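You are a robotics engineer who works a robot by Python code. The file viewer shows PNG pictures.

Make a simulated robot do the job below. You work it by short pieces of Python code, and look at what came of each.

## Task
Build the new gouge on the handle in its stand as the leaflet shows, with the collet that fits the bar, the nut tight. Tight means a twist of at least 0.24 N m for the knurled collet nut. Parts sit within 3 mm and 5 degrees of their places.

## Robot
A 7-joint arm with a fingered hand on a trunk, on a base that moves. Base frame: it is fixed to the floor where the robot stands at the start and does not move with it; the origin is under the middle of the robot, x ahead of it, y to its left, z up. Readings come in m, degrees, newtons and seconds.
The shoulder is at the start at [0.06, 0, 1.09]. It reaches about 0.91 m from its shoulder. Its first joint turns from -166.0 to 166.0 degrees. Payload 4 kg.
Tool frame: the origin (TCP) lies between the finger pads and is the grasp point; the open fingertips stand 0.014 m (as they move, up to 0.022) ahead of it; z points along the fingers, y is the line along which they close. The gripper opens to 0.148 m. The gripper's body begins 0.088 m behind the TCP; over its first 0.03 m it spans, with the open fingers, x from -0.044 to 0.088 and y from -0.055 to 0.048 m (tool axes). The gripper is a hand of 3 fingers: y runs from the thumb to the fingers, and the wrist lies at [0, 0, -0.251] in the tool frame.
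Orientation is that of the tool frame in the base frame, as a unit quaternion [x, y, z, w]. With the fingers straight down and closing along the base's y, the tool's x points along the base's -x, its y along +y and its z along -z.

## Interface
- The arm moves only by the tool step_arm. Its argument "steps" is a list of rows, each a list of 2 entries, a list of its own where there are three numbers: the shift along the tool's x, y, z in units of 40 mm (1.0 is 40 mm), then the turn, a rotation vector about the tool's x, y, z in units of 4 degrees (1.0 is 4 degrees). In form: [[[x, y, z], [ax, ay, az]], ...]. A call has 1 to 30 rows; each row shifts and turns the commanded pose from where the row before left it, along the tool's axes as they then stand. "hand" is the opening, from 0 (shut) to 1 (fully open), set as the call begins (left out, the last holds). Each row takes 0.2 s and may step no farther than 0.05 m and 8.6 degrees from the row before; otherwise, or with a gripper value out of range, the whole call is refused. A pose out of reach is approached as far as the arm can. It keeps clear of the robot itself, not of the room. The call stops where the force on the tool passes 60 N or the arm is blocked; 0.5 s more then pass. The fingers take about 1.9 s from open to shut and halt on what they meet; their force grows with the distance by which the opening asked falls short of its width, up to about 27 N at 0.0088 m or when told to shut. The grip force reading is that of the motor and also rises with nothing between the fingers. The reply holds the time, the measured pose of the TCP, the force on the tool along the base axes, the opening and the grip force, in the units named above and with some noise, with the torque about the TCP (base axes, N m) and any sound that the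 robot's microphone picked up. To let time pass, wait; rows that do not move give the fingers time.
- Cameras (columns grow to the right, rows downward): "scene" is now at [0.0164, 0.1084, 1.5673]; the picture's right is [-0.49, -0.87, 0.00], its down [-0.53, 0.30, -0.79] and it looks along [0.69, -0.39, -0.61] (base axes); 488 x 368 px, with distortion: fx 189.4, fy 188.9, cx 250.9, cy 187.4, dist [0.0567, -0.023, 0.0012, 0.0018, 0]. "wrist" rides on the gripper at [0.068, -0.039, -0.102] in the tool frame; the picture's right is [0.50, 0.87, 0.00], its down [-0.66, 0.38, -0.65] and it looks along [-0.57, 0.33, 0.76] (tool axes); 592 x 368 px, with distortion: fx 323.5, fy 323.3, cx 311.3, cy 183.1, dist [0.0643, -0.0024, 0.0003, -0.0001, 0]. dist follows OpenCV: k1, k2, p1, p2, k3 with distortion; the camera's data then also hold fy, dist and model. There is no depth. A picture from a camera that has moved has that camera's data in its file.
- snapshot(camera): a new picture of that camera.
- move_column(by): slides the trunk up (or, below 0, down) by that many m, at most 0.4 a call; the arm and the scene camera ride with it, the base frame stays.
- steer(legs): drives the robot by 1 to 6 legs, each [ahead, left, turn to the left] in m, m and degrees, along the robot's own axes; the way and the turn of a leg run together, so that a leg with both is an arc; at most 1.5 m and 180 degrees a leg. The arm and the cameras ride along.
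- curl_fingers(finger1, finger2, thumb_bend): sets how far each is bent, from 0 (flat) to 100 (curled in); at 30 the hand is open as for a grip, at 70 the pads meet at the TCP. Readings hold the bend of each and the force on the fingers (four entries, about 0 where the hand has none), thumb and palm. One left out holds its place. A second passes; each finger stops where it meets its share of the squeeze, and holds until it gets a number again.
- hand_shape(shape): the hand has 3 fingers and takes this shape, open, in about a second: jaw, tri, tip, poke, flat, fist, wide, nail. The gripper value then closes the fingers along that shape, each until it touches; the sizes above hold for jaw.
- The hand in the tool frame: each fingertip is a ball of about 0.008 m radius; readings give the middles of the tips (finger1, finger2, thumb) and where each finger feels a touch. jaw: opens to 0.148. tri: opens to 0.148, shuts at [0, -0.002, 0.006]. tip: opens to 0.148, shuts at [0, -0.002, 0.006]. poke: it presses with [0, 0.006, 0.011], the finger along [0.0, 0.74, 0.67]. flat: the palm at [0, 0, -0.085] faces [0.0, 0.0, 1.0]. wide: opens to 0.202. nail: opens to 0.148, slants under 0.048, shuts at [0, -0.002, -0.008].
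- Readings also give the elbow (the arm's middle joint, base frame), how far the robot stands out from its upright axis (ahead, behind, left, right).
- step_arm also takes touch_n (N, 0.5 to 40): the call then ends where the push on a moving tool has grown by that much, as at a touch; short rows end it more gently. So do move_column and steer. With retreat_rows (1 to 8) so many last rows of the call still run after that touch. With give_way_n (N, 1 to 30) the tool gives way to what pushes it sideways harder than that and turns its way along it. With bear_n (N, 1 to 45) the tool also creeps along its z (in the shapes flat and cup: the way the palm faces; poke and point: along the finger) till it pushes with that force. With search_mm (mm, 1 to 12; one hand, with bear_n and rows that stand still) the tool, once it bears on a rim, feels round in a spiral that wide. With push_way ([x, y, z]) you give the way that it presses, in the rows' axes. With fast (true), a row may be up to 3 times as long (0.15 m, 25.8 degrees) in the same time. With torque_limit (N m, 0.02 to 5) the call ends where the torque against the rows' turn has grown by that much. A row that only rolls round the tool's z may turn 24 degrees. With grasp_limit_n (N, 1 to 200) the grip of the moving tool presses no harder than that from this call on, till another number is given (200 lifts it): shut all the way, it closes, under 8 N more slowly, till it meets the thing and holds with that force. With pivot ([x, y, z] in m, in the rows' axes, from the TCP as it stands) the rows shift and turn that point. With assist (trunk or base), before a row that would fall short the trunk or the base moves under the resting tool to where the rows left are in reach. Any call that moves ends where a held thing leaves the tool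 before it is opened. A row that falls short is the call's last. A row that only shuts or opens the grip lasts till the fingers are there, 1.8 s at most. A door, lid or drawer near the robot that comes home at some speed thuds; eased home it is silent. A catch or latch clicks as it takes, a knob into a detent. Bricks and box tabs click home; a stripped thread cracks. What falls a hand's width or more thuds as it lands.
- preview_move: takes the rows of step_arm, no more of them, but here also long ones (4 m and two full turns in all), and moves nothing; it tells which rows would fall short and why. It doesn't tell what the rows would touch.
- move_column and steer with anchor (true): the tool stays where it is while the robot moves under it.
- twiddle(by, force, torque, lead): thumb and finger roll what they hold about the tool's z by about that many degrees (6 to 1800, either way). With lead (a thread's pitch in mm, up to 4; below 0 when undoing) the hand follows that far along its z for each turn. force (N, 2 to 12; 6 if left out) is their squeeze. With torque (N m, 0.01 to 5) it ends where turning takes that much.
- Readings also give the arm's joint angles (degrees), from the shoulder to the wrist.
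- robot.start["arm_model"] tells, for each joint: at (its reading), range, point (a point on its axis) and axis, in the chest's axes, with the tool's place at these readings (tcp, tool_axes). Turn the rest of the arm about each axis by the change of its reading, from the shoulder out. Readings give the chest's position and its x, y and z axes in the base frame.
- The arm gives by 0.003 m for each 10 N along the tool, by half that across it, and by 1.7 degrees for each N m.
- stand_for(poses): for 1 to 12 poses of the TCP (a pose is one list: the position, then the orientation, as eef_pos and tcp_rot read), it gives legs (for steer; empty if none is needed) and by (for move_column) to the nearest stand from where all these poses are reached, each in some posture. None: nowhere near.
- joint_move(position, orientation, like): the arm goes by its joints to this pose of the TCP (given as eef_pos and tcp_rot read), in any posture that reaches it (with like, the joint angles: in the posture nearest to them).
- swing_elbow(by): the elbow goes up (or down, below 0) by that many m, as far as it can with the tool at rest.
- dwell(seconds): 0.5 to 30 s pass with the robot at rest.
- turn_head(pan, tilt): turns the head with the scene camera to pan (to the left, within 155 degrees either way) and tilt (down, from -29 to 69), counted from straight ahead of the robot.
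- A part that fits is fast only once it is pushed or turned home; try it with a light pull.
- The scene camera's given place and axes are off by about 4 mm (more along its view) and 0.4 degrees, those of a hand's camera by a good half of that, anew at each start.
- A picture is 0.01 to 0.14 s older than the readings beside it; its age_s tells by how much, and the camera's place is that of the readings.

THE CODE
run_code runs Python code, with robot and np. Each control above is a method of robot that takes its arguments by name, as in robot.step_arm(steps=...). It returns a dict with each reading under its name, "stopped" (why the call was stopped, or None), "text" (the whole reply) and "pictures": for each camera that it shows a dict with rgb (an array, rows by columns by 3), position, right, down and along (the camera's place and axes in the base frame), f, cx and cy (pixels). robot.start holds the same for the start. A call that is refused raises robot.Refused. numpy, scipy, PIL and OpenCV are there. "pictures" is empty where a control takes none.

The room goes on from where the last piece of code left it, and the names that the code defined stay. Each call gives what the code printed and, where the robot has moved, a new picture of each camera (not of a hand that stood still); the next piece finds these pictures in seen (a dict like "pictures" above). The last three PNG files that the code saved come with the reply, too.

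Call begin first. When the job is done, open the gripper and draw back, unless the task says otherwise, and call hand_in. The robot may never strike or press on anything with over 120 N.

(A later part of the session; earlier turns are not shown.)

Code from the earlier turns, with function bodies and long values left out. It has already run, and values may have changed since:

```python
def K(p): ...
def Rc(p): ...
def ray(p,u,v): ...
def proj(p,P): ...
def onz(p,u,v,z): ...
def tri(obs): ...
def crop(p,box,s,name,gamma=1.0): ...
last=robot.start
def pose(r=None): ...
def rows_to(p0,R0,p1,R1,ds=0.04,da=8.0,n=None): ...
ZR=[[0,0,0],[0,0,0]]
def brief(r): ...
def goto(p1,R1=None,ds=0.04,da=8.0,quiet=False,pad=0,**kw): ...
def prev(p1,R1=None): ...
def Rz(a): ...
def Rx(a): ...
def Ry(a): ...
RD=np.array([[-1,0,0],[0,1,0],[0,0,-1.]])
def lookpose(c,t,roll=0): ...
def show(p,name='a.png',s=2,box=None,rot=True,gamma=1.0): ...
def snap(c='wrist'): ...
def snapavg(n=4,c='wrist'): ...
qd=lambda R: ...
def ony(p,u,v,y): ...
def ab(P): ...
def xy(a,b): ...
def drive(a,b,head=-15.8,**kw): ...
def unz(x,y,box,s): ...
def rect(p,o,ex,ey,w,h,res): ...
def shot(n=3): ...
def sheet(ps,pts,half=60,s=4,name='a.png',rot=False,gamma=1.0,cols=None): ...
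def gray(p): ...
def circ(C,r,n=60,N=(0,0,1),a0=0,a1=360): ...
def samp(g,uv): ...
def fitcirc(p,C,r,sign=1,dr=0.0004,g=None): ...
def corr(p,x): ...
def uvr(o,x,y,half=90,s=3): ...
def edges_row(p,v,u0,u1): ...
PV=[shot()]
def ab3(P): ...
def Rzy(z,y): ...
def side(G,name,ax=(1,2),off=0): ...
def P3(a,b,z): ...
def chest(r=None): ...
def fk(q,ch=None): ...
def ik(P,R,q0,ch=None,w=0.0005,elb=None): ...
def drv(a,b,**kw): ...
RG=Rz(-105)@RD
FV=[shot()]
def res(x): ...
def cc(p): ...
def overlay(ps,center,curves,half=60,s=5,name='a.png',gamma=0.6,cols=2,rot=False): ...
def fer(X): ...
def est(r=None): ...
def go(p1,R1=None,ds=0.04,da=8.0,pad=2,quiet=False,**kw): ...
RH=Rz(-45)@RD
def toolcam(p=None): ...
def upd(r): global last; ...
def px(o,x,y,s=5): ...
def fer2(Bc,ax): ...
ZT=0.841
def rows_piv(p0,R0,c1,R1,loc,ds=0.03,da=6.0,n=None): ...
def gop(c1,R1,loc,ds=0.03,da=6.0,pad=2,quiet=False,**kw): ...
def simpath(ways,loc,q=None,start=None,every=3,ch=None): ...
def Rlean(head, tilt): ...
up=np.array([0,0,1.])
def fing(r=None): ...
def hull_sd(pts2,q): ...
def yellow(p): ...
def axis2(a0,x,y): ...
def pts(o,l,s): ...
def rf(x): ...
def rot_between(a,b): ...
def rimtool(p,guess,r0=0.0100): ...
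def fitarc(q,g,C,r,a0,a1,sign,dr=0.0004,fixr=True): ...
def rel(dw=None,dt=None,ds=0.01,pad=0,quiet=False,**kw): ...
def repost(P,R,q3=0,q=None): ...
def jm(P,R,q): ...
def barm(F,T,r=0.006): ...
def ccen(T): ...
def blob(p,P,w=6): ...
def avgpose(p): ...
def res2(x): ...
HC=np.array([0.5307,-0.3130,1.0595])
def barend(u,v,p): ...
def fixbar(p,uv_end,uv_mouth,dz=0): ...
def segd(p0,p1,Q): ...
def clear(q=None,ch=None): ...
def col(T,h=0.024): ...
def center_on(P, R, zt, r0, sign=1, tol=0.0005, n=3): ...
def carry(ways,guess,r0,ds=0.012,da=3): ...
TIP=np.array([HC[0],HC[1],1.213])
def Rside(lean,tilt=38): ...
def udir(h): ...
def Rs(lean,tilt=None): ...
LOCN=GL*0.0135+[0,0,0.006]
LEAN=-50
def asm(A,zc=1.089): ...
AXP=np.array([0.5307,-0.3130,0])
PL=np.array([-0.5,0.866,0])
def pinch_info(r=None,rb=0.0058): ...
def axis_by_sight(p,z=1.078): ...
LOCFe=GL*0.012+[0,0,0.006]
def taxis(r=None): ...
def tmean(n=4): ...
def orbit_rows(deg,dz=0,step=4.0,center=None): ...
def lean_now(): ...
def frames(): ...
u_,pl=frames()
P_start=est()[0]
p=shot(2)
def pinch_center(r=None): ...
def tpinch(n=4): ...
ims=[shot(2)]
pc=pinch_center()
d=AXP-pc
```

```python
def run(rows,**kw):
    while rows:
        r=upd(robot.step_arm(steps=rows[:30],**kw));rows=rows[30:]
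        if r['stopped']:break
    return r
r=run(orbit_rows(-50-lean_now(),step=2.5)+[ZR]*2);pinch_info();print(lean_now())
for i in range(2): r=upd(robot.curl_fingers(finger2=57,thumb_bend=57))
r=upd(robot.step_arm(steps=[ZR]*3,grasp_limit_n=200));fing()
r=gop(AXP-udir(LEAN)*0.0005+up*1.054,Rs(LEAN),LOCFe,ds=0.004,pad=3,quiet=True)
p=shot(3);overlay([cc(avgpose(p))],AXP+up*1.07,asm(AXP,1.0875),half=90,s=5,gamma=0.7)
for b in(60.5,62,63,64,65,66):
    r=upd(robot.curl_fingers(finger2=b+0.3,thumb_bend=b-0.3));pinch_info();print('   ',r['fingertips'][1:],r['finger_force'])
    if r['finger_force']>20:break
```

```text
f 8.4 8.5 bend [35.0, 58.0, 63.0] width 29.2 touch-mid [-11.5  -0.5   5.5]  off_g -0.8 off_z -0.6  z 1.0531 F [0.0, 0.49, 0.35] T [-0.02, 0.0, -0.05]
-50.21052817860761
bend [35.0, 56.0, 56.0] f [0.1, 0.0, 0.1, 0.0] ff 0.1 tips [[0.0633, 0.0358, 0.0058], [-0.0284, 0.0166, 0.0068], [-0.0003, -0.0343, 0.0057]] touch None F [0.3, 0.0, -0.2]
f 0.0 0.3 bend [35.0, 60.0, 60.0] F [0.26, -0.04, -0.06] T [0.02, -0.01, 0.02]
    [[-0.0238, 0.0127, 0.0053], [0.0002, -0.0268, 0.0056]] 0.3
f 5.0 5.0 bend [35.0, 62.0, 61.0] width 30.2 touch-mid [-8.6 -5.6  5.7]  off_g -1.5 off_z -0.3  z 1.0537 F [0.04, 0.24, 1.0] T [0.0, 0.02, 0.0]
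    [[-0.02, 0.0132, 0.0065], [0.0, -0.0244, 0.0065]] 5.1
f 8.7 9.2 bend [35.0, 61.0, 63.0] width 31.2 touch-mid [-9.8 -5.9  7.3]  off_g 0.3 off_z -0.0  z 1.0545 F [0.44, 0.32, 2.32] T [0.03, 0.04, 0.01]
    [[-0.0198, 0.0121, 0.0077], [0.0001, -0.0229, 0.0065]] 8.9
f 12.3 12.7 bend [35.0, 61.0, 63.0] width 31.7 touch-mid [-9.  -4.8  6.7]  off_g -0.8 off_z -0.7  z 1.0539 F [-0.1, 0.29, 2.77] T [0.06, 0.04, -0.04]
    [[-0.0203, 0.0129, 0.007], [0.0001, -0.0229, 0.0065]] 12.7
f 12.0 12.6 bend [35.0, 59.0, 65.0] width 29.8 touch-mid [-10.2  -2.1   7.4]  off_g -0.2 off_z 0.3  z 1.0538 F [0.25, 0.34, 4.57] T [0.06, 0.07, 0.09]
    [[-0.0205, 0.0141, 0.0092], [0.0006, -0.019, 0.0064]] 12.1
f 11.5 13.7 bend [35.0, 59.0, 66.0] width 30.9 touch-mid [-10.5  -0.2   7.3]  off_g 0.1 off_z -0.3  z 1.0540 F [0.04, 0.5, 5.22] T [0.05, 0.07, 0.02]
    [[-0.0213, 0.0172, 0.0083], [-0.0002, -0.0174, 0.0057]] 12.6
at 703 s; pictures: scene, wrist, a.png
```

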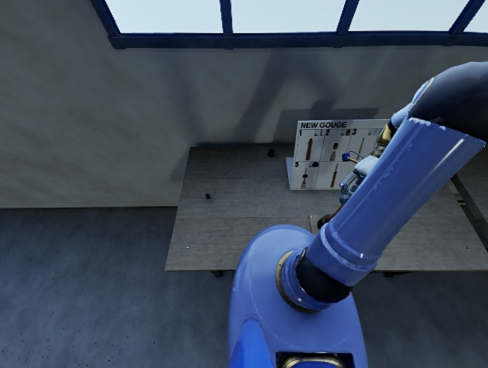

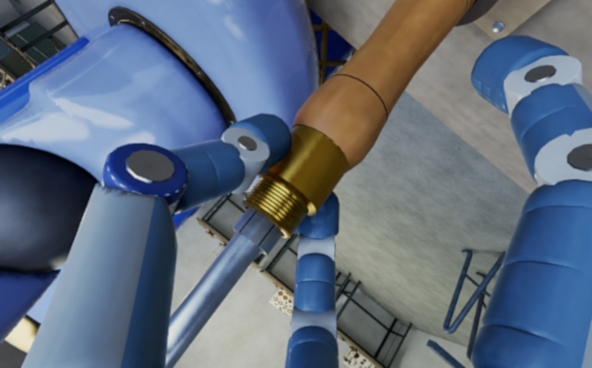

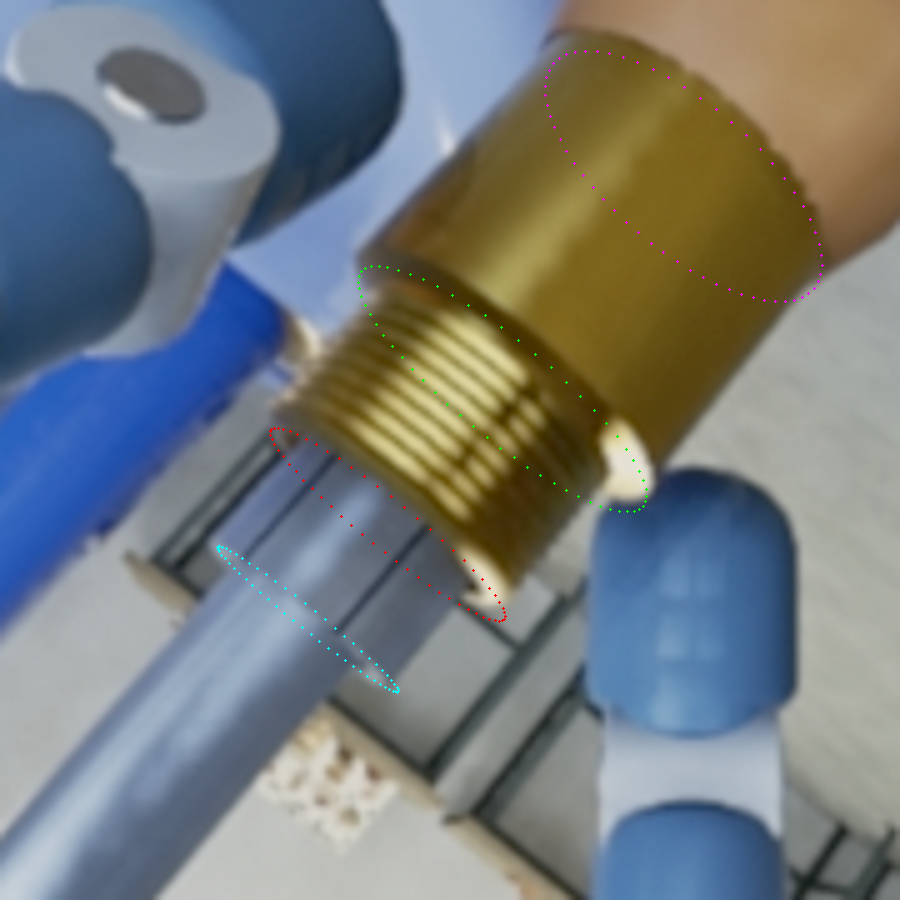

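```python
r=upd(robot.curl_fingers(finger2=62,thumb_bend=61.5))
for i in range(3): r=upd(robot.curl_fingers(finger2=54,thumb_bend=54))
fing()
r=gop(AXP+udir(LEAN)*0.07+up*1.07,Rs(LEAN),LOCFe,ds=0.015,quiet=True)
r=gop(AXP+udir(LEAN)*0.10+up*1.16,Rs(LEAN,20),LOCFe,quiet=True)
r=gop(AXP+udir(LEAN)*0.10+up*1.27,Rs(LEAN,0),LOCFe,quiet=True,hand=0.4);print(r['joint angles'])
r=go(P3(0.28,0.50,1.28),RG,quiet=True);print(r['joint angles'],clear())
K4=tri([(cc(PV[3]),300.5,151.5),(cc(FV[1]),189.5,313)]);print(K4,ab3(K4[0]));K4=K4[0]
ways=[(P3(0.36,0.33,1.20),RG),(P3(0.50,0.33,0.98),RG),(K4+up*0.04,RG),(K4-up*0.004,RG)]
q=np.array(last['joint angles']);st=pose()
for w in ways:
    q=simpath([w],[0,0,0],q=q,start=st);st=w;print(clear(q))
```

```text
bend [35.0, 54.0, 54.0] f [0.0, 0.0, 0.0, 0.0] ff 0.1 tips [[0.0633, 0.0358, 0.0058], [-0.0321, 0.0185, 0.0059], [0.0008, -0.0376, 0.0067]] touch None F [-0.4, 1.1, 0.8]
[30.4, 0.8, -5.1, 89.8, -0.1, 89.4, 59.0]
[13.3, -6.4, 6.3, 96.4, 0.5, 89.9, -8.2] {'bar': np.float64(0.181), 'leaf': np.float64(0.327)}
(array([ 0.9539, -0.2281,  0.8641]), array([0.0006, 0.0006])) [0.5469 0.4168 0.8641]
[-2. 11. 20. 91. -4. 78. 21.] maxstep 4.3 elbow [0.06 0.45 1.48] wrist [0.36 0.33 1.45]
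{'bar': np.float64(0.166), 'leaf': np.float64(0.26)}
[ -5.  45.  15.  78. -12.  59.  21.] maxstep 4.4 elbow [0.22 0.43 1.37] wrist [0.5  0.33 1.23]
{'bar': np.float64(0.117), 'leaf': np.float64(0.114)}
[  2.  58.  13.  68. -14.  56.  11.] maxstep 2.8 elbow [0.26 0.47 1.31] wrist [0.55 0.42 1.15]
{'bar': np.float64(0.082), 'leaf': np.float64(0.042)}
[  2.  62.  13.  67. -14.  52.  12.] maxstep 2.4 elbow [0.28 0.47 1.28] wrist [0.55 0.42 1.11]
{'bar': np.float64(0.079), 'leaf': np.float64(0.017)}
at 714 s; pictures: scene, wrist
```

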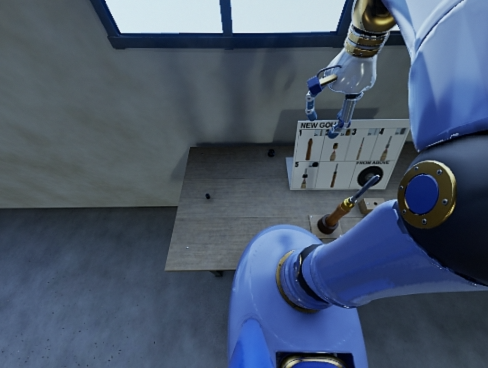

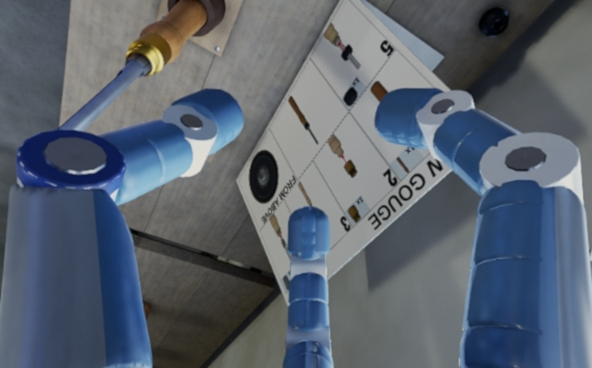

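```python
r=go(P3(0.36,0.30,1.20),RG,quiet=True)
Pq=P3(0.42,0.28,1.04);r=go(Pq,RG,quiet=True);print(r['joint angles'],clear())
q,e=ik(Pq,RG,np.array([-50,40,-40,95,30,55,15.]));print(q,e,ab3(fk(q)[2][3]))
r=jm(Pq,RG,q)
ways=[(P3(0.50,0.35,0.94),RG),(K4+up*0.035,RG),(K4-up*0.004,RG)]
q=np.array(last['joint angles']);st=pose()
for w in ways:
    q=simpath([w],[0,0,0],q=q,start=st);st=w;print(clear(q))
r=go(P3(0.50,0.35,0.94),RG,ds=0.02,pad=3);print(r['joint angles'],clear());U=[shot()]
r=go(K4+up*0.035,RG,ds=0.01,pad=3,touch_n=5);print(r['joint angles'],clear());U.append(shot())
def nutm(T,h=0.025): return [circ(T,0.0072),circ(T,0.014),circ(T-up*0.006,0.018),circ(T-up*h,0.018)]
overlay([cc(avgpose(p)) for p in U]+[cc(PV[3])],K4-up*0.01,nutm(K4),half=50,s=5,cols=3,gamma=0.45)
```

```text
[-6.6, 31.7, 21.2, 91.2, -12.7, 59.4, 30.3] {'bar': np.float64(0.141), 'leaf': np.float64(0.181)}
[-49.0871  35.2967 -38.5589  91.5527  24.1446  61.7228   2.8612] 1.3651835989897313e-05 [0.1209 0.3138 1.4147]
[-46.7, 34.0, -35.1, 91.3, 21.5, 61.5, 4.7] [0.12 0.32 1.42] None
[-31.  51. -30.  80.  28.  56.  -7.] maxstep 3.8 elbow [0.21 0.34 1.34] wrist [0.5  0.35 1.19]
{'bar': np.float64(0.156), 'leaf': np.float64(0.094)}
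[-20.  61. -28.  68.  29.  58. -12.] maxstep 3.7 elbow [0.26 0.38 1.29] wrist [0.55 0.42 1.15]
{'bar': np.float64(0.132), 'leaf': np.float64(0.046)}
[-19.  65. -27.  67.  30.  55. -13.] maxstep 2.0 elbow [0.27 0.38 1.27] wrist [0.55 0.42 1.11]
{'bar': np.float64(0.13), 'leaf': np.float64(0.03)}
t 723.4 pos [ 0.9264 -0.1498  0.9396] z [-0.004  0.002 -1.   ] y [ 0.964 -0.265 -0.004] F [-0.2, -0.2, -0.3] T [-0.01, -0.03, 0.01] open 0.0596 ff 0.0 [0.1, 0.0, 0.1, 0.0, 0.0, 0.0] stop None
[-30.8, 51.4, -30.6, 79.8, 28.4, 56.7, -6.7] {'bar': np.float64(0.156), 'leaf': np.float64(0.093)}
t 727.9 pos [ 0.9554 -0.227   0.8987] z [ 0.  0. -1.] y [ 0.966 -0.258  0.   ] F [-0.2, 0.1, -0.5] T [-0.03, -0.03, 0.02] open 0.0596 ff 0.1 [0.0, 0.1, 0.0, 0.0, 0.0, 0.0] stop None
[-19.8, 61.0, -28.3, 67.1, 29.1, 58.6, -12.0] {'bar': np.float64(0.131), 'leaf': np.float64(0.047)}
at 728 s; pictures: scene, wrist, a.png
```

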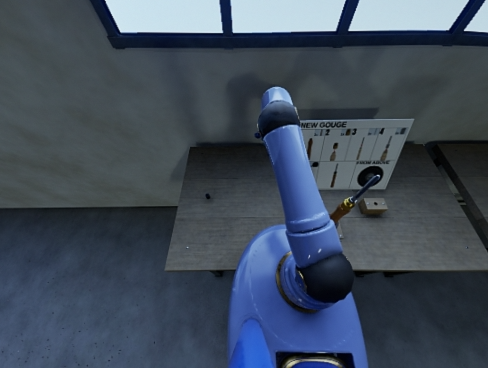

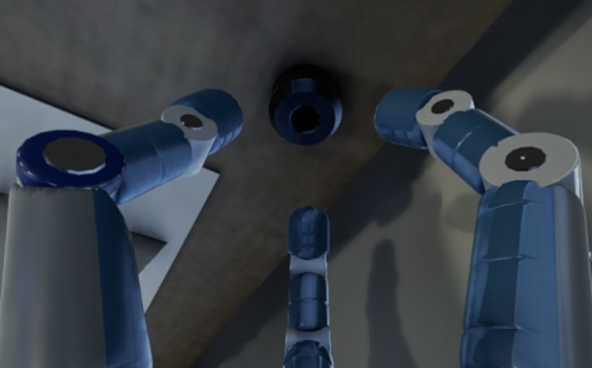

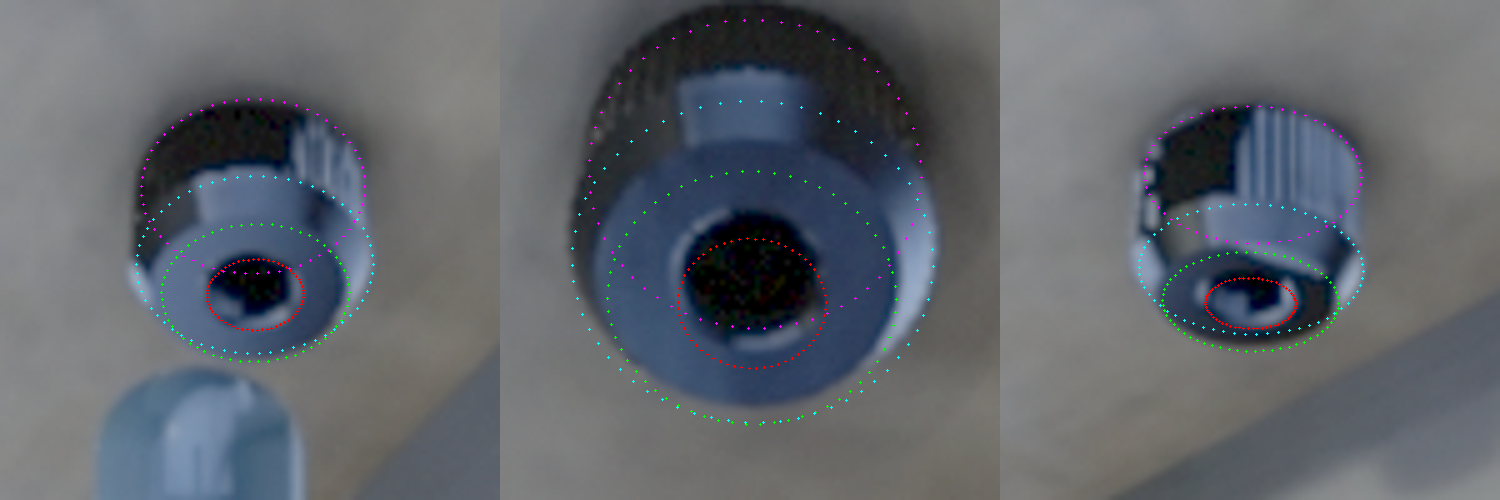

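```python
Vs=[cc(avgpose(p)) for p in U]+[cc(PV[3])]
o2=[]
for p,(x,y) in zip(Vs,[(249,290),(249,279),(243,297)]):
    u,v=proj(p,K4-up*0.01);o2.append((p,round(u)-50+x/5-.5,round(v)-50+y/5-.5))
X,e=tri(o2);print(X,e,X[2]-ZT)
def nutm(T,h=0.0225): return [circ(T,0.0075),circ(T,0.015),circ(T-up*0.0065,0.0182),circ(T-up*h,0.0182)]
overlay(Vs,K4-up*0.01,nutm(X),half=50,s=5,cols=3,gamma=0.45);K4n=X
```

```text
[ 0.9523 -0.2259  0.8648] [0.0006 0.001  0.0008] 0.02382789250669537
at 728 s; pictures: a.png
```

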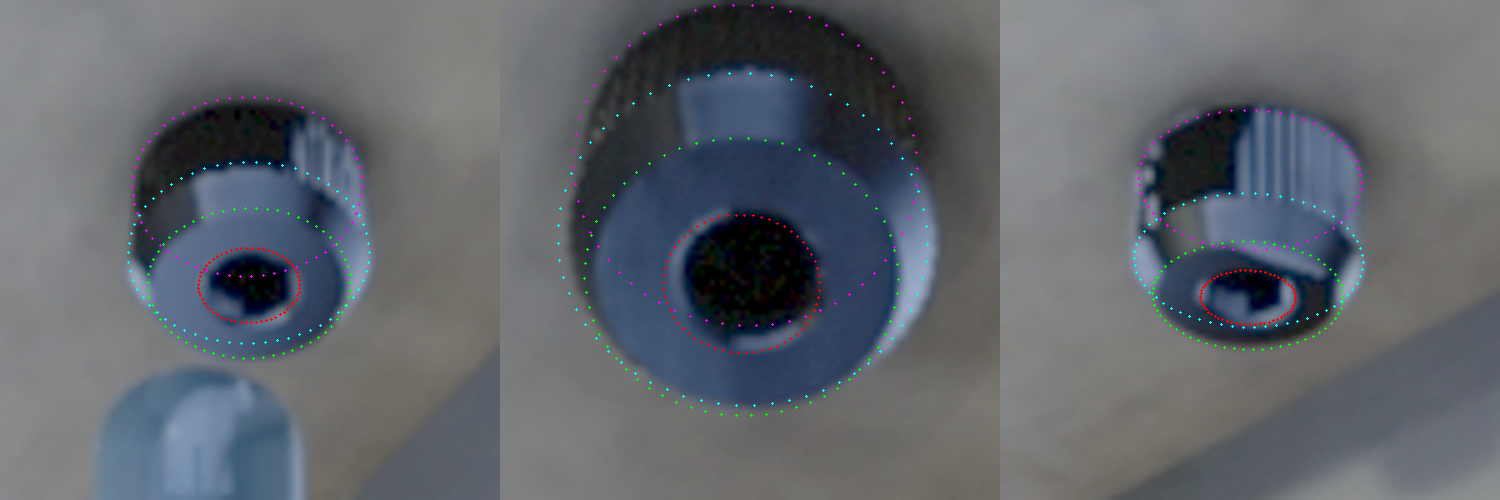

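```python
K4=K4n.copy()
r=go([K4[0],K4[1],0.875],RG,ds=0.008,hand=0.36,pad=3,quiet=True)
tp,tR=est();r=rel(dw=[K4[0]-tp[0],K4[1]-tp[1],0.8615-tp[2]],ds=0.003,pad=4,touch_n=5);print(clear(),est()[0])
r=upd(robot.step_arm(steps=[ZR]*14,hand=0,grasp_limit_n=3));fing()
r=upd(robot.dwell(seconds=1.5));fing();print(r['mean force'])
for i in range(7):
    r=rel(dw=[0,0,-0.001],ds=0.001,pad=3,quiet=True);f=[r['finger forces'][i] for i in(0,1,4)];z=est()[0][2]
    print(round(z,4),r['mean force'],f,round(r['mean force'][2]/sum(f),2),[t[2] if t else None for t in r.get('touch',[None])])
    if z<0.8572 or r['stopped']:break
```

```text
t 731.4 pos [ 0.9517 -0.226   0.8623] z [ 0.  0. -1.] y [ 0.966 -0.258  0.   ] F [0.3, -0.2, 0.4] T [0.0, 0.02, -0.01] open 0.0533 ff 0.0 [0.1, 0.0, 0.1, 0.0, 0.0, 0.0] stop None
{'bar': np.float64(0.13), 'leaf': np.float64(0.03)} [ 0.9514 -0.2268  0.8624]
bend [61.0, 62.0, 62.0] f [3.4, 2.3, 3.8, 0.1] ff 3.3 tips [[0.0224, 0.0121, 0.0062], [-0.0201, 0.0114, 0.005], [0.0002, -0.0228, 0.006]] touch [[0.0174, 0.0089, 0.0049], [-0.0147, 0.0093, 0.0052], [-0.0005, -0.0169, 0.0065]] F [-0.5, 0.0, 0.5]
bend [61.0, 62.0, 62.0] f [3.4, 1.9, 3.7, 0.0] ff 3.1 tips [[0.0224, 0.013, 0.0056], [-0.0204, 0.0123, 0.0055], [-0.0005, -0.0219, 0.0059]] touch [[0.016, 0.0102, 0.0055], [-0.0139, 0.0086, 0.0064], [0.0007, -0.0159, 0.0063]] F [-0.3, -0.3, 0.3]
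[-0.45, 0.31, 0.12]
0.8624 [-0.02, 0.78, 2.2] [3.9, 2.2, 3.9] 0.22 [0.0055, 0.0052, 0.005]
0.8622 [-0.14, 0.49, 3.0] [4.0, 2.2, 3.9] 0.3 [0.0065, 0.006, 0.0067]
0.862 [0.13, 0.67, 4.88] [4.3, 2.4, 4.0] 0.46 [0.0059, 0.0064, 0.0057]
0.8609 [-0.22, 0.56, 6.31] [4.3, 2.9, 4.2] 0.55 [0.0061, 0.0049, 0.0061]
0.8611 [-0.07, 0.72, 6.75] [4.2, 3.1, 4.3] 0.58 [0.0063, 0.0056, 0.0056]
0.8598 [-0.01, 0.58, 7.07] [4.2, 3.2, 4.3] 0.6 [0.0063, 0.0055, 0.0052]
0.8588 [-0.32, 0.41, 6.93] [4.1, 3.3, 4.3] 0.59 [0.006, 0.0048, 0.0056]
at 743 s; pictures: scene, wrist
```

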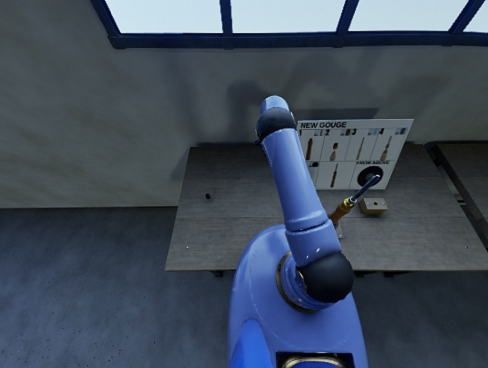

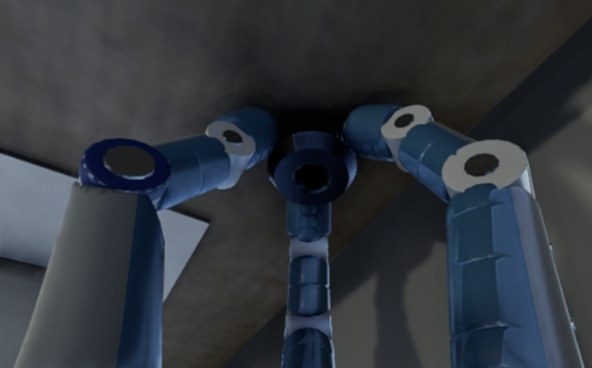

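```python
r=upd(robot.step_arm(steps=[ZR]*4,hand=0.28))
tp,tR=est();r=rel(dw=[0,0,0.8585-tp[2]],ds=0.002,pad=3,quiet=True);print(est()[0])
r=upd(robot.step_arm(steps=[ZR]*14,hand=0,grasp_limit_n=7));fing()
r=upd(robot.dwell(seconds=1.5));fing()
tp,tR=est();ZN=tp[2]-(ZT+0.024);print('top in tool',ZN)
ims=[shot(4)]
r=rel(dw=[0,0,0.014],ds=0.004,pad=3);fing();print(r['mean force']);ims.append(shot(4))
r=go(P3(0.50,0.35,0.88),RG,ds=0.008,pad=2);fing();ims.append(shot(4));print(clear())
r=go(P3(0.40,0.30,0.88),Rz(-60)@RD,ds=0.01,da=3,pad=2);fing();ims.append(shot(4));print(r['joint angles'],clear())
sheet(ims,[(310,160)]*4,half=60,s=4,gamma=0.45)
```

```text
[ 0.9518 -0.2264  0.8546]
bend [61.0, 62.0, 62.0] f [7.7, 8.2, 8.4, 0.0] ff 7.3 tips [[0.0208, 0.0122, 0.0056], [-0.0194, 0.0111, 0.0065], [0.0008, -0.0221, 0.006]] touch [[0.017, 0.0088, 0.0078], [-0.0155, 0.0096, 0.0084], [0.0004, -0.0185, 0.0101]] F [-0.9, 1.7, 6.5]
bend [61.0, 62.0, 62.0] f [7.8, 8.2, 8.4, 0.1] ff 7.2 tips [[0.0208, 0.0122, 0.0056], [-0.0194, 0.0111, 0.0065], [0.0008, -0.0221, 0.006]] touch [[0.0175, 0.0088, 0.008], [-0.0162, 0.0095, 0.0075], [0.0001, -0.0189, 0.0097]] F [0.2, 0.0, 6.5]
top in tool -0.010205914926979087
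t 754.6 pos [ 0.9514 -0.2259  0.8646] z [ 0.  0. -1.] y [ 0.966 -0.258  0.   ] F [-1.2, -0.6, -1.2] T [0.03, -0.02, -0.01] open 0.0308 ff 7.0 [5.9, 5.8, 0.0, 0.0, 7.1, 0.1] stop None
bend [62.0, 62.0, 62.0] f [5.9, 5.8, 7.1, 0.1] ff 7.0 tips [[0.0206, 0.0112, 0.0064], [-0.0194, 0.0111, 0.0065], [0.0008, -0.0221, 0.006]] touch [[0.0169, 0.0085, 0.0063], [-0.0156, 0.0073, 0.0059], [0.0004, -0.0162, 0.0057]] F [-1.2, -0.6, -1.2]
[-0.21, 0.11, -0.94]
t 757.3 pos [ 0.9282 -0.1507  0.8796] z [-0.002 -0.001 -1.   ] y [ 0.966 -0.258 -0.001] F [-0.3, -0.3, -1.7] T [0.0, -0.02, -0.02] open 0.0308 ff 7.0 [5.8, 6.1, 0.1, 0.0, 6.9, 0.0] stop None
bend [62.0, 62.0, 62.0] f [5.8, 6.1, 6.9, 0.0] ff 7.0 tips [[0.0206, 0.0112, 0.0064], [-0.0206, 0.0105, 0.0056], [0.0008, -0.0221, 0.006]] touch [[0.0156, 0.0082, 0.0061], [-0.0151, 0.0079, 0.0059], [0.0008, -0.0169, 0.0057]] F [-0.3, -0.3, -1.7]
{'bar': np.float64(0.152), 'leaf': np.float64(0.085)}
t 760.9 pos [ 0.8428 -0.0753  0.88  ] z [ 0.001  0.002 -1.   ] y [0.867 0.498 0.002] F [0.4, -0.3, -1.0] T [0.01, 0.02, -0.02] open 0.0299 ff 6.6 [6.1, 5.8, 0.0, 0.0, 7.0, 0.1] stop None
bend [61.0, 62.0, 62.0] f [6.1, 5.8, 7.0, 0.1] ff 6.6 tips [[0.0206, 0.0112, 0.0064], [-0.0196, 0.0113, 0.0057], [0.0008, -0.0221, 0.006]] touch [[0.0169, 0.0079, 0.0064], [-0.015, 0.0092, 0.006], [0.0004, -0.0159, 0.0065]] F [0.4, -0.3, -1.0]
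[-33.8, 44.4, -17.4, 102.7, 20.7, 36.0, -41.6] {'bar': np.float64(0.163), 'leaf': np.float64(0.142)}
origin 250 100
origin 250 100
origin 250 100
origin 250 100
at 761 s; pictures: scene, wrist, a.png
```

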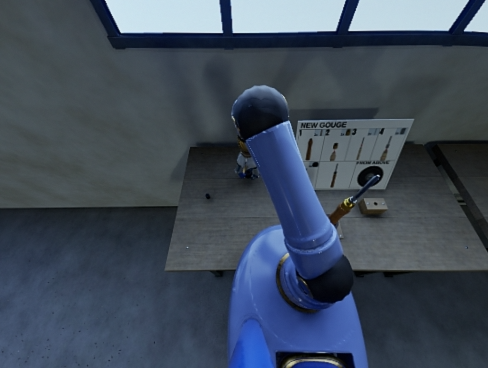

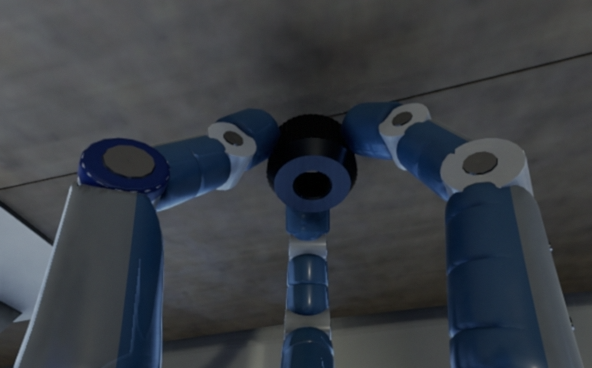

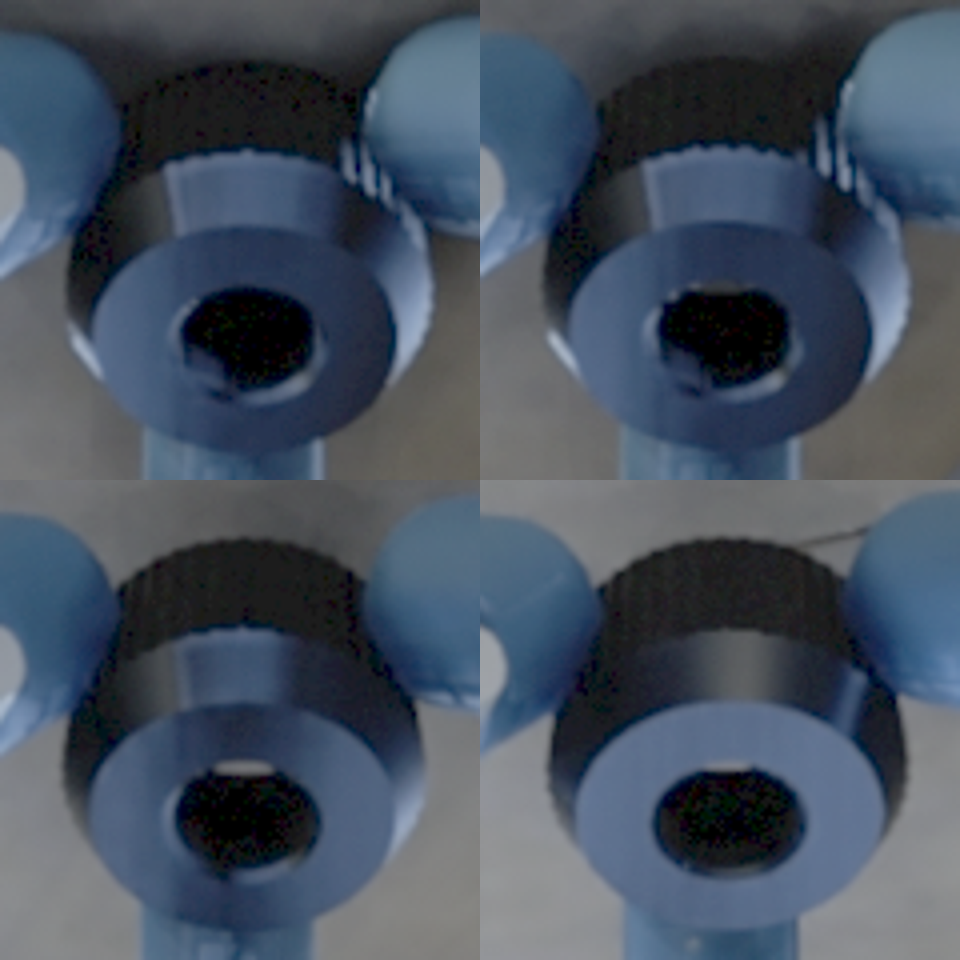

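```python
gN=np.array([0.001,0.0005,ZN]);print(rimtool(ims[-1],gN,0.0072))
gN=rimtool(ims[-1],gN,0.0072)[0]
ok=carry([(P3(0.34,0.32,0.92),RH),(P3(0.30,0.36,1.04),RH),(P3(0.27,0.40,1.16),RH),(P3(0.24,0.44,1.26),RH),(P3(0.20,0.53,1.275),RH),([HC[0],HC[1],1.28],RH)],gN,0.0072)
```

```text
(array([ 0.0006,  0.0013, -0.0102]), np.float64(0.007376551765201355), np.float64(-5.437305232495603))
[0.34  0.321 0.92 ] rim [  0.5   1.3 -10.2] 7.37 f [5.8, 6.3, 6.7] [-32.7, 31.9, -14.6, 117.0, 14.8, 33.0, -53.5] {'bar': np.float64(0.165), 'leaf': np.float64(0.147)}
[0.299 0.358 1.04 ] rim [  0.3   0.9 -10.2] 7.4 f [7.1, 6.7, 7.6] [-37.5, 10.4, -22.0, 122.7, 5.1, 47.8, -48.7] {'bar': np.float64(0.174), 'leaf': np.float64(0.185)}
[0.27  0.399 1.161] rim [  0.5   0.9 -10.2] 7.38 f [7.1, 6.4, 7.0] [-36.1, -6.7, -22.3, 117.6, -2.9, 68.1, -46.1] {'bar': np.float64(0.18), 'leaf': np.float64(0.254)}
[0.242 0.439 1.261] rim [  0.5   0.9 -10.2] 7.39 f [6.6, 6.8, 6.7] [-36.5, -14.8, -24.6, 106.3, -6.0, 87.6, -47.7] {'bar': np.float64(0.182), 'leaf': np.float64(0.336)}
[0.2   0.53  1.274] rim [  0.3   1.  -10.2] 7.31 f [6.6, 6.8, 6.6] [-31.8, -23.9, -30.7, 108.5, -12.2, 92.2, -58.3] {'bar': np.float64(0.174), 'leaf': np.float64(0.372)}
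[0.163 0.614 1.28 ] rim [  0.3   1.  -10.2] 7.3 f [6.5, 6.9, 6.8] [-30.4, -29.3, -40.8, 107.1, -18.5, 95.6, -69.7] {'bar': np.float64(0.159), 'leaf': np.float64(0.401)}
at 775 s; pictures: scene, wrist
```

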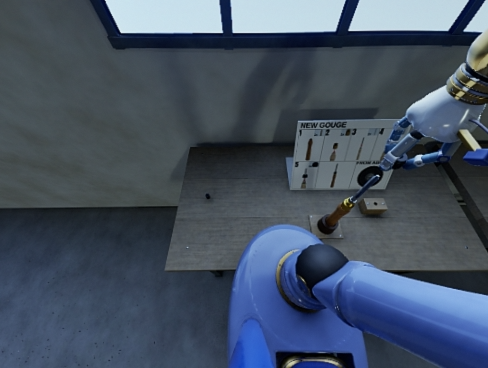

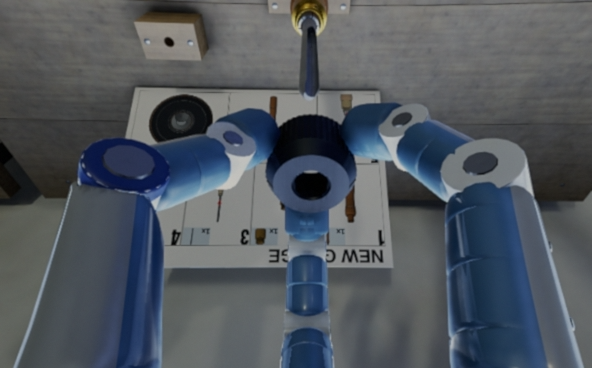

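```python
p=shot(4);q=toolcam(p);tp,tR=est();tz=tR.T@(TIP-tp);ct,rt,f=fitcirc(q,gN,0.0072);print(tz,ct,tR[:,2])
overlay([q],(311,135),[circ(ct,0.0147),circ(ct+[0,0,0.024],0.0178),circ(ct,0.0073),circ(tz+[0,0,0.012],0.006),circ(tz,0.002)],half=80,s=6,gamma=0.6)
```

```text
[-0.0002  0.0002  0.0666] [ 0.0003  0.001  -0.0102] [ 0.0028  0.0034 -1.    ]
at 775 s; pictures: a.png
```

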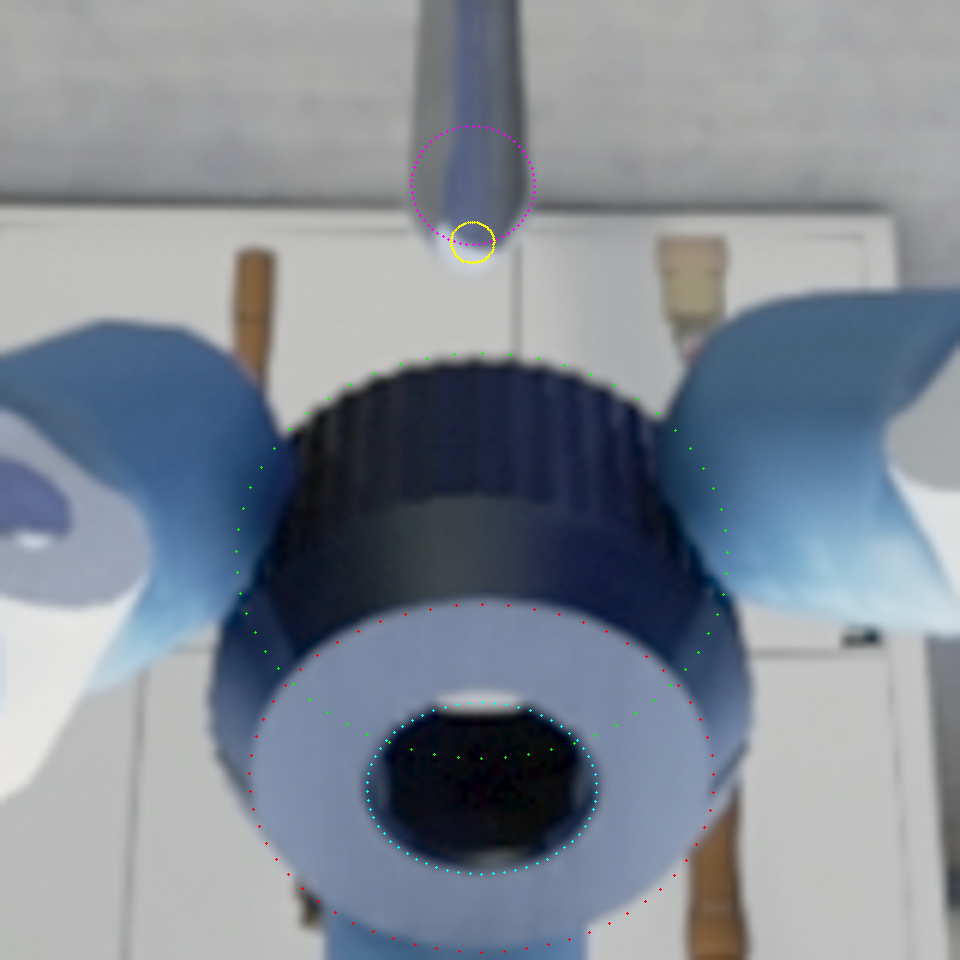

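```python
r=rel(dt=[-0.0007,-0.0012,0],dw=[0,0,-0.046],ds=0.006,pad=3)
p1=shot(3)
r=rel(dw=[0,0,-0.020],ds=0.001,touch_n=2.2,quiet=True)
p2=shot(3);print(est()[0])
if not r['stopped']: r=rel(dw=[0,0,-0.024],ds=0.001,touch_n=2.2,quiet=True)
r=upd(robot.dwell(seconds=0.5));print(r['mean force'],est()[0]);fing()
p3=shot(3);sheet([p1,p2,p3],[(311,150)]*3,half=70,s=3,gamma=0.6,cols=3)
```

```text
t 777.3 pos [ 0.5305 -0.3152  1.2345] z [ 0.005  0.002 -1.   ] y [0.704 0.71  0.005] F [-0.5, -0.9, -0.2] T [-0.01, -0.01, -0.01] open 0.0303 ff 6.8 [6.8, 6.6, 0.0, 0.0, 6.5, 0.0] stop None
[ 0.5313 -0.3148  1.2137]
[-0.08, -0.04, -0.89] [ 0.5297 -0.3148  1.1902]
bend [62.0, 62.0, 62.0] f [6.4, 6.8, 6.7, 0.1] ff 6.8 tips [[0.0214, 0.011, 0.0062], [-0.0206, 0.0109, 0.0051], [0.0008, -0.0221, 0.006]] touch [[0.0165, 0.008, 0.0061], [-0.0156, 0.0078, 0.0052], [0.0, -0.0156, 0.0055]] F [-0.4, 0.0, -1.0]
origin 241 80
origin 241 80
origin 241 80
at 787 s; pictures: scene, wrist, a.png
```

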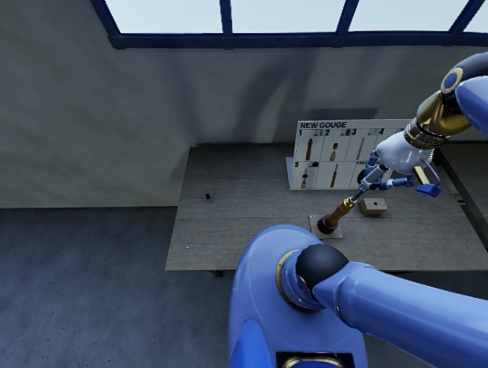

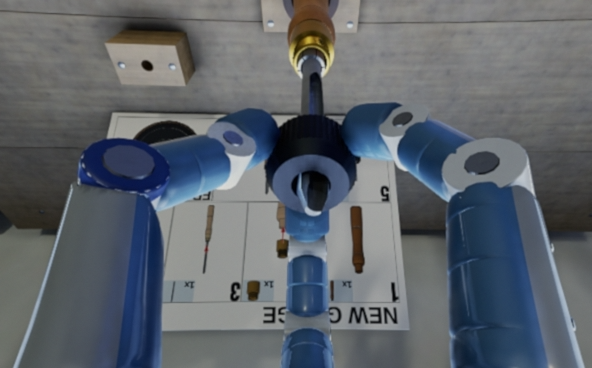

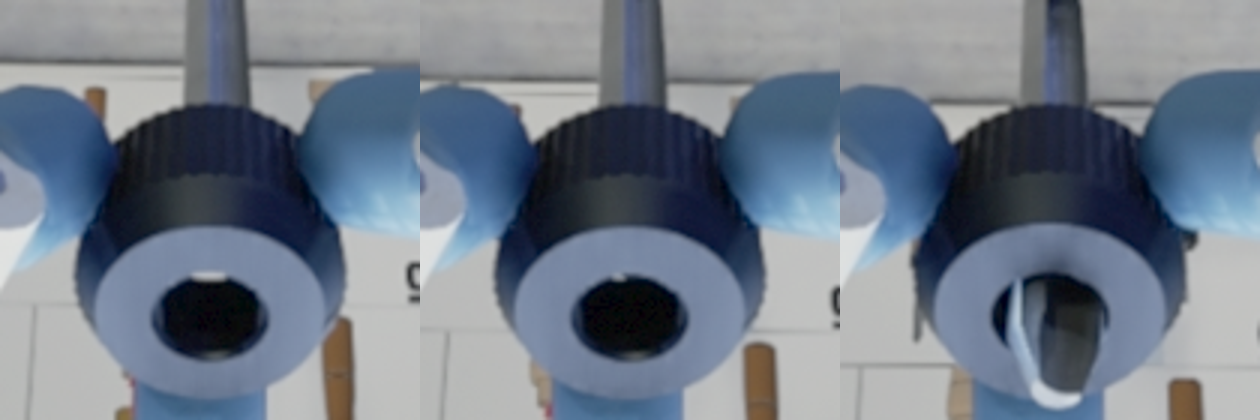

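```python
for i in range(3):
    tp,tR=est();dz=max(1.1315-tp[2],-0.028)
    if dz>-0.001:break
    r=rel(dw=[0,0,dz],ds=0.002,touch_n=2.5,quiet=True);st=r['stopped']
    r=upd(robot.dwell(seconds=0.5));print(est()[0],r['mean force'],r['finger forces'])
    if st:break
p1=shot(3)
r=upd(robot.step_arm(steps=[ZR]*6,hand=0.27));fing()
r=upd(robot.dwell(seconds=1))
p2=shot(4);sheet([p1,p2],[(311,130)]*2,half=90,s=3,gamma=0.55)
```

```text
[ 0.5302 -0.3141  1.1623] [0.2, -0.17, -0.66] [6.0, 5.7, 0.1, 0.0, 6.1, 0.0]
[ 0.5305 -0.3138  1.1342] [0.08, -0.44, -0.8] [6.5, 5.7, 0.0, 0.0, 6.2, 0.0]
[ 0.5307 -0.3145  1.1321] [-0.08, -0.14, -1.09] [6.1, 6.1, 0.1, 0.0, 6.3, 0.0]
bend [59.0, 59.0, 60.0] f [0.1, 0.1, 0.0, 0.1] ff 0.0 tips [[0.0233, 0.0143, 0.0068], [-0.0245, 0.0131, 0.0057], [0.0005, -0.0271, 0.0056]] touch None F [-0.5, 0.0, 0.6]
origin 221 40
origin 221 40
at 799 s; pictures: scene, wrist, a.png
```

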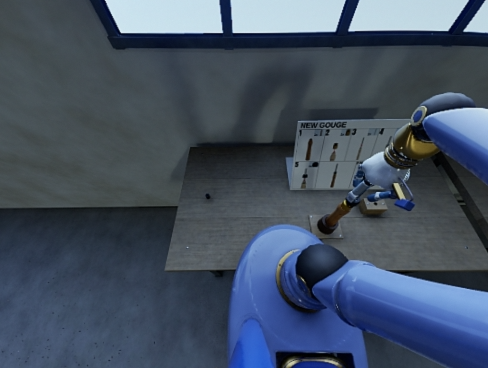

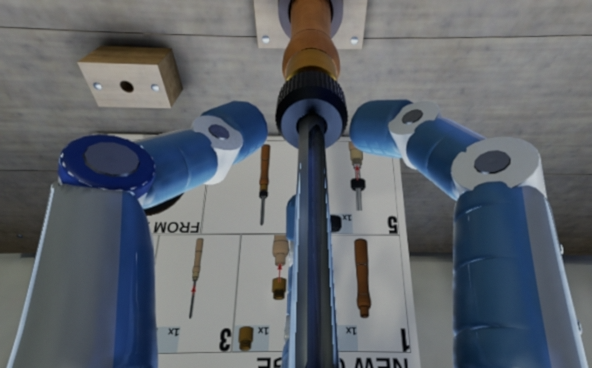

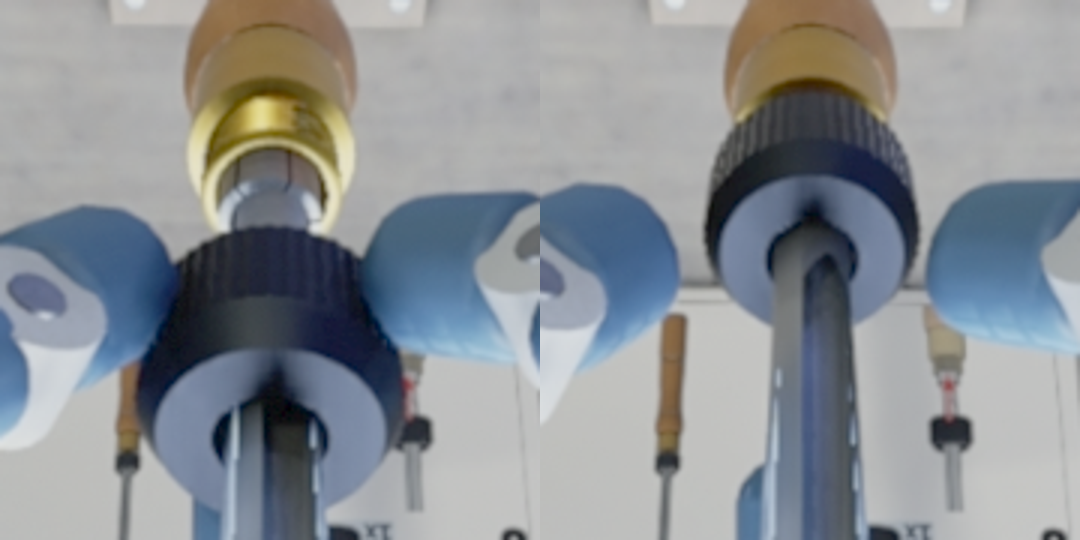

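```python
r=upd(robot.step_arm(steps=[ZR]*3,hand=0.5))
r=rel(dw=[0,0,0.13],ds=0.02,pad=1,quiet=True)
r=gop(AXP+udir(LEAN)*0.10+up*1.27,Rs(LEAN,0),LOCN,quiet=True,pad=0);print(r['joint angles'])
tp,tR=pose();q=repost(tp,tR,q=[31,0,-4,90,0,89,58]);r=jm(tp,tR,q)
r=gop(AXP+udir(LEAN)*0.09+up*1.16,Rs(LEAN),LOCN,quiet=True,pad=0,hand=0.8);print(r['joint angles'],clear())
for i in range(2): r=upd(robot.curl_fingers(finger2=52,thumb_bend=52))
fing()
r=gop(AXP+udir(LEAN)*0.035+up*1.085,Rs(LEAN),LOCN,ds=0.02,pad=2,quiet=True)
r=gop(AXP+udir(LEAN)*0.0+up*1.082,Rs(LEAN),LOCN,ds=0.006,pad=3,touch_n=3);print(r['joint angles'],clear())
N0=shot(5)
def asm2(A,zb): return [circ(A+up*zb,0.0177),circ(A+up*1.0635,0.0152),circ(A+up*(zb+0.024),0.0147),circ(A+up*1.038,0.0152),circ(A+up*1.12,0.006)]
overlay([cc(avgpose(N0))],AXP+up*1.075,asm2(AXP,1.072),half=85,s=6,gamma=0.55)
```

```text
[-3.2, 2.1, -39.9, 88.9, 1.2, 89.9, 57.5]
[18.9, 1.8, -17.1, 88.6, 0.3, 90.1, 58.1] [0.   0.49 1.49] None
[23.7, 32.8, -17.3, 78.6, 4.6, 111.6, 52.2] {'bar': np.float64(0.096), 'leaf': np.float64(0.174)}
bend [38.0, 52.0, 52.0] f [0.0, 0.0, 0.0, 0.1] ff 0.1 tips [[0.0583, 0.0342, 0.0064], [-0.0362, 0.0214, 0.007], [-0.0005, -0.0417, 0.0064]] touch None F [0.6, -0.3, -0.8]
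t 817.3 pos [ 0.5391 -0.3248  1.0776] z [-0.434  0.511 -0.742] y [-0.426 -0.842 -0.331] F [-0.1, -0.1, 0.3] T [-0.01, 0.02, 0.02] open 0.0802 ff 0.0 [0.0, 0.1, 0.0, 0.0, 0.1, 0.1] stop None
[20.8, 24.5, -17.9, 107.7, 3.2, 90.9, 53.1] {'bar': np.float64(0.057), 'leaf': np.float64(0.176)}
at 817 s; pictures: scene, wrist, a.png
```

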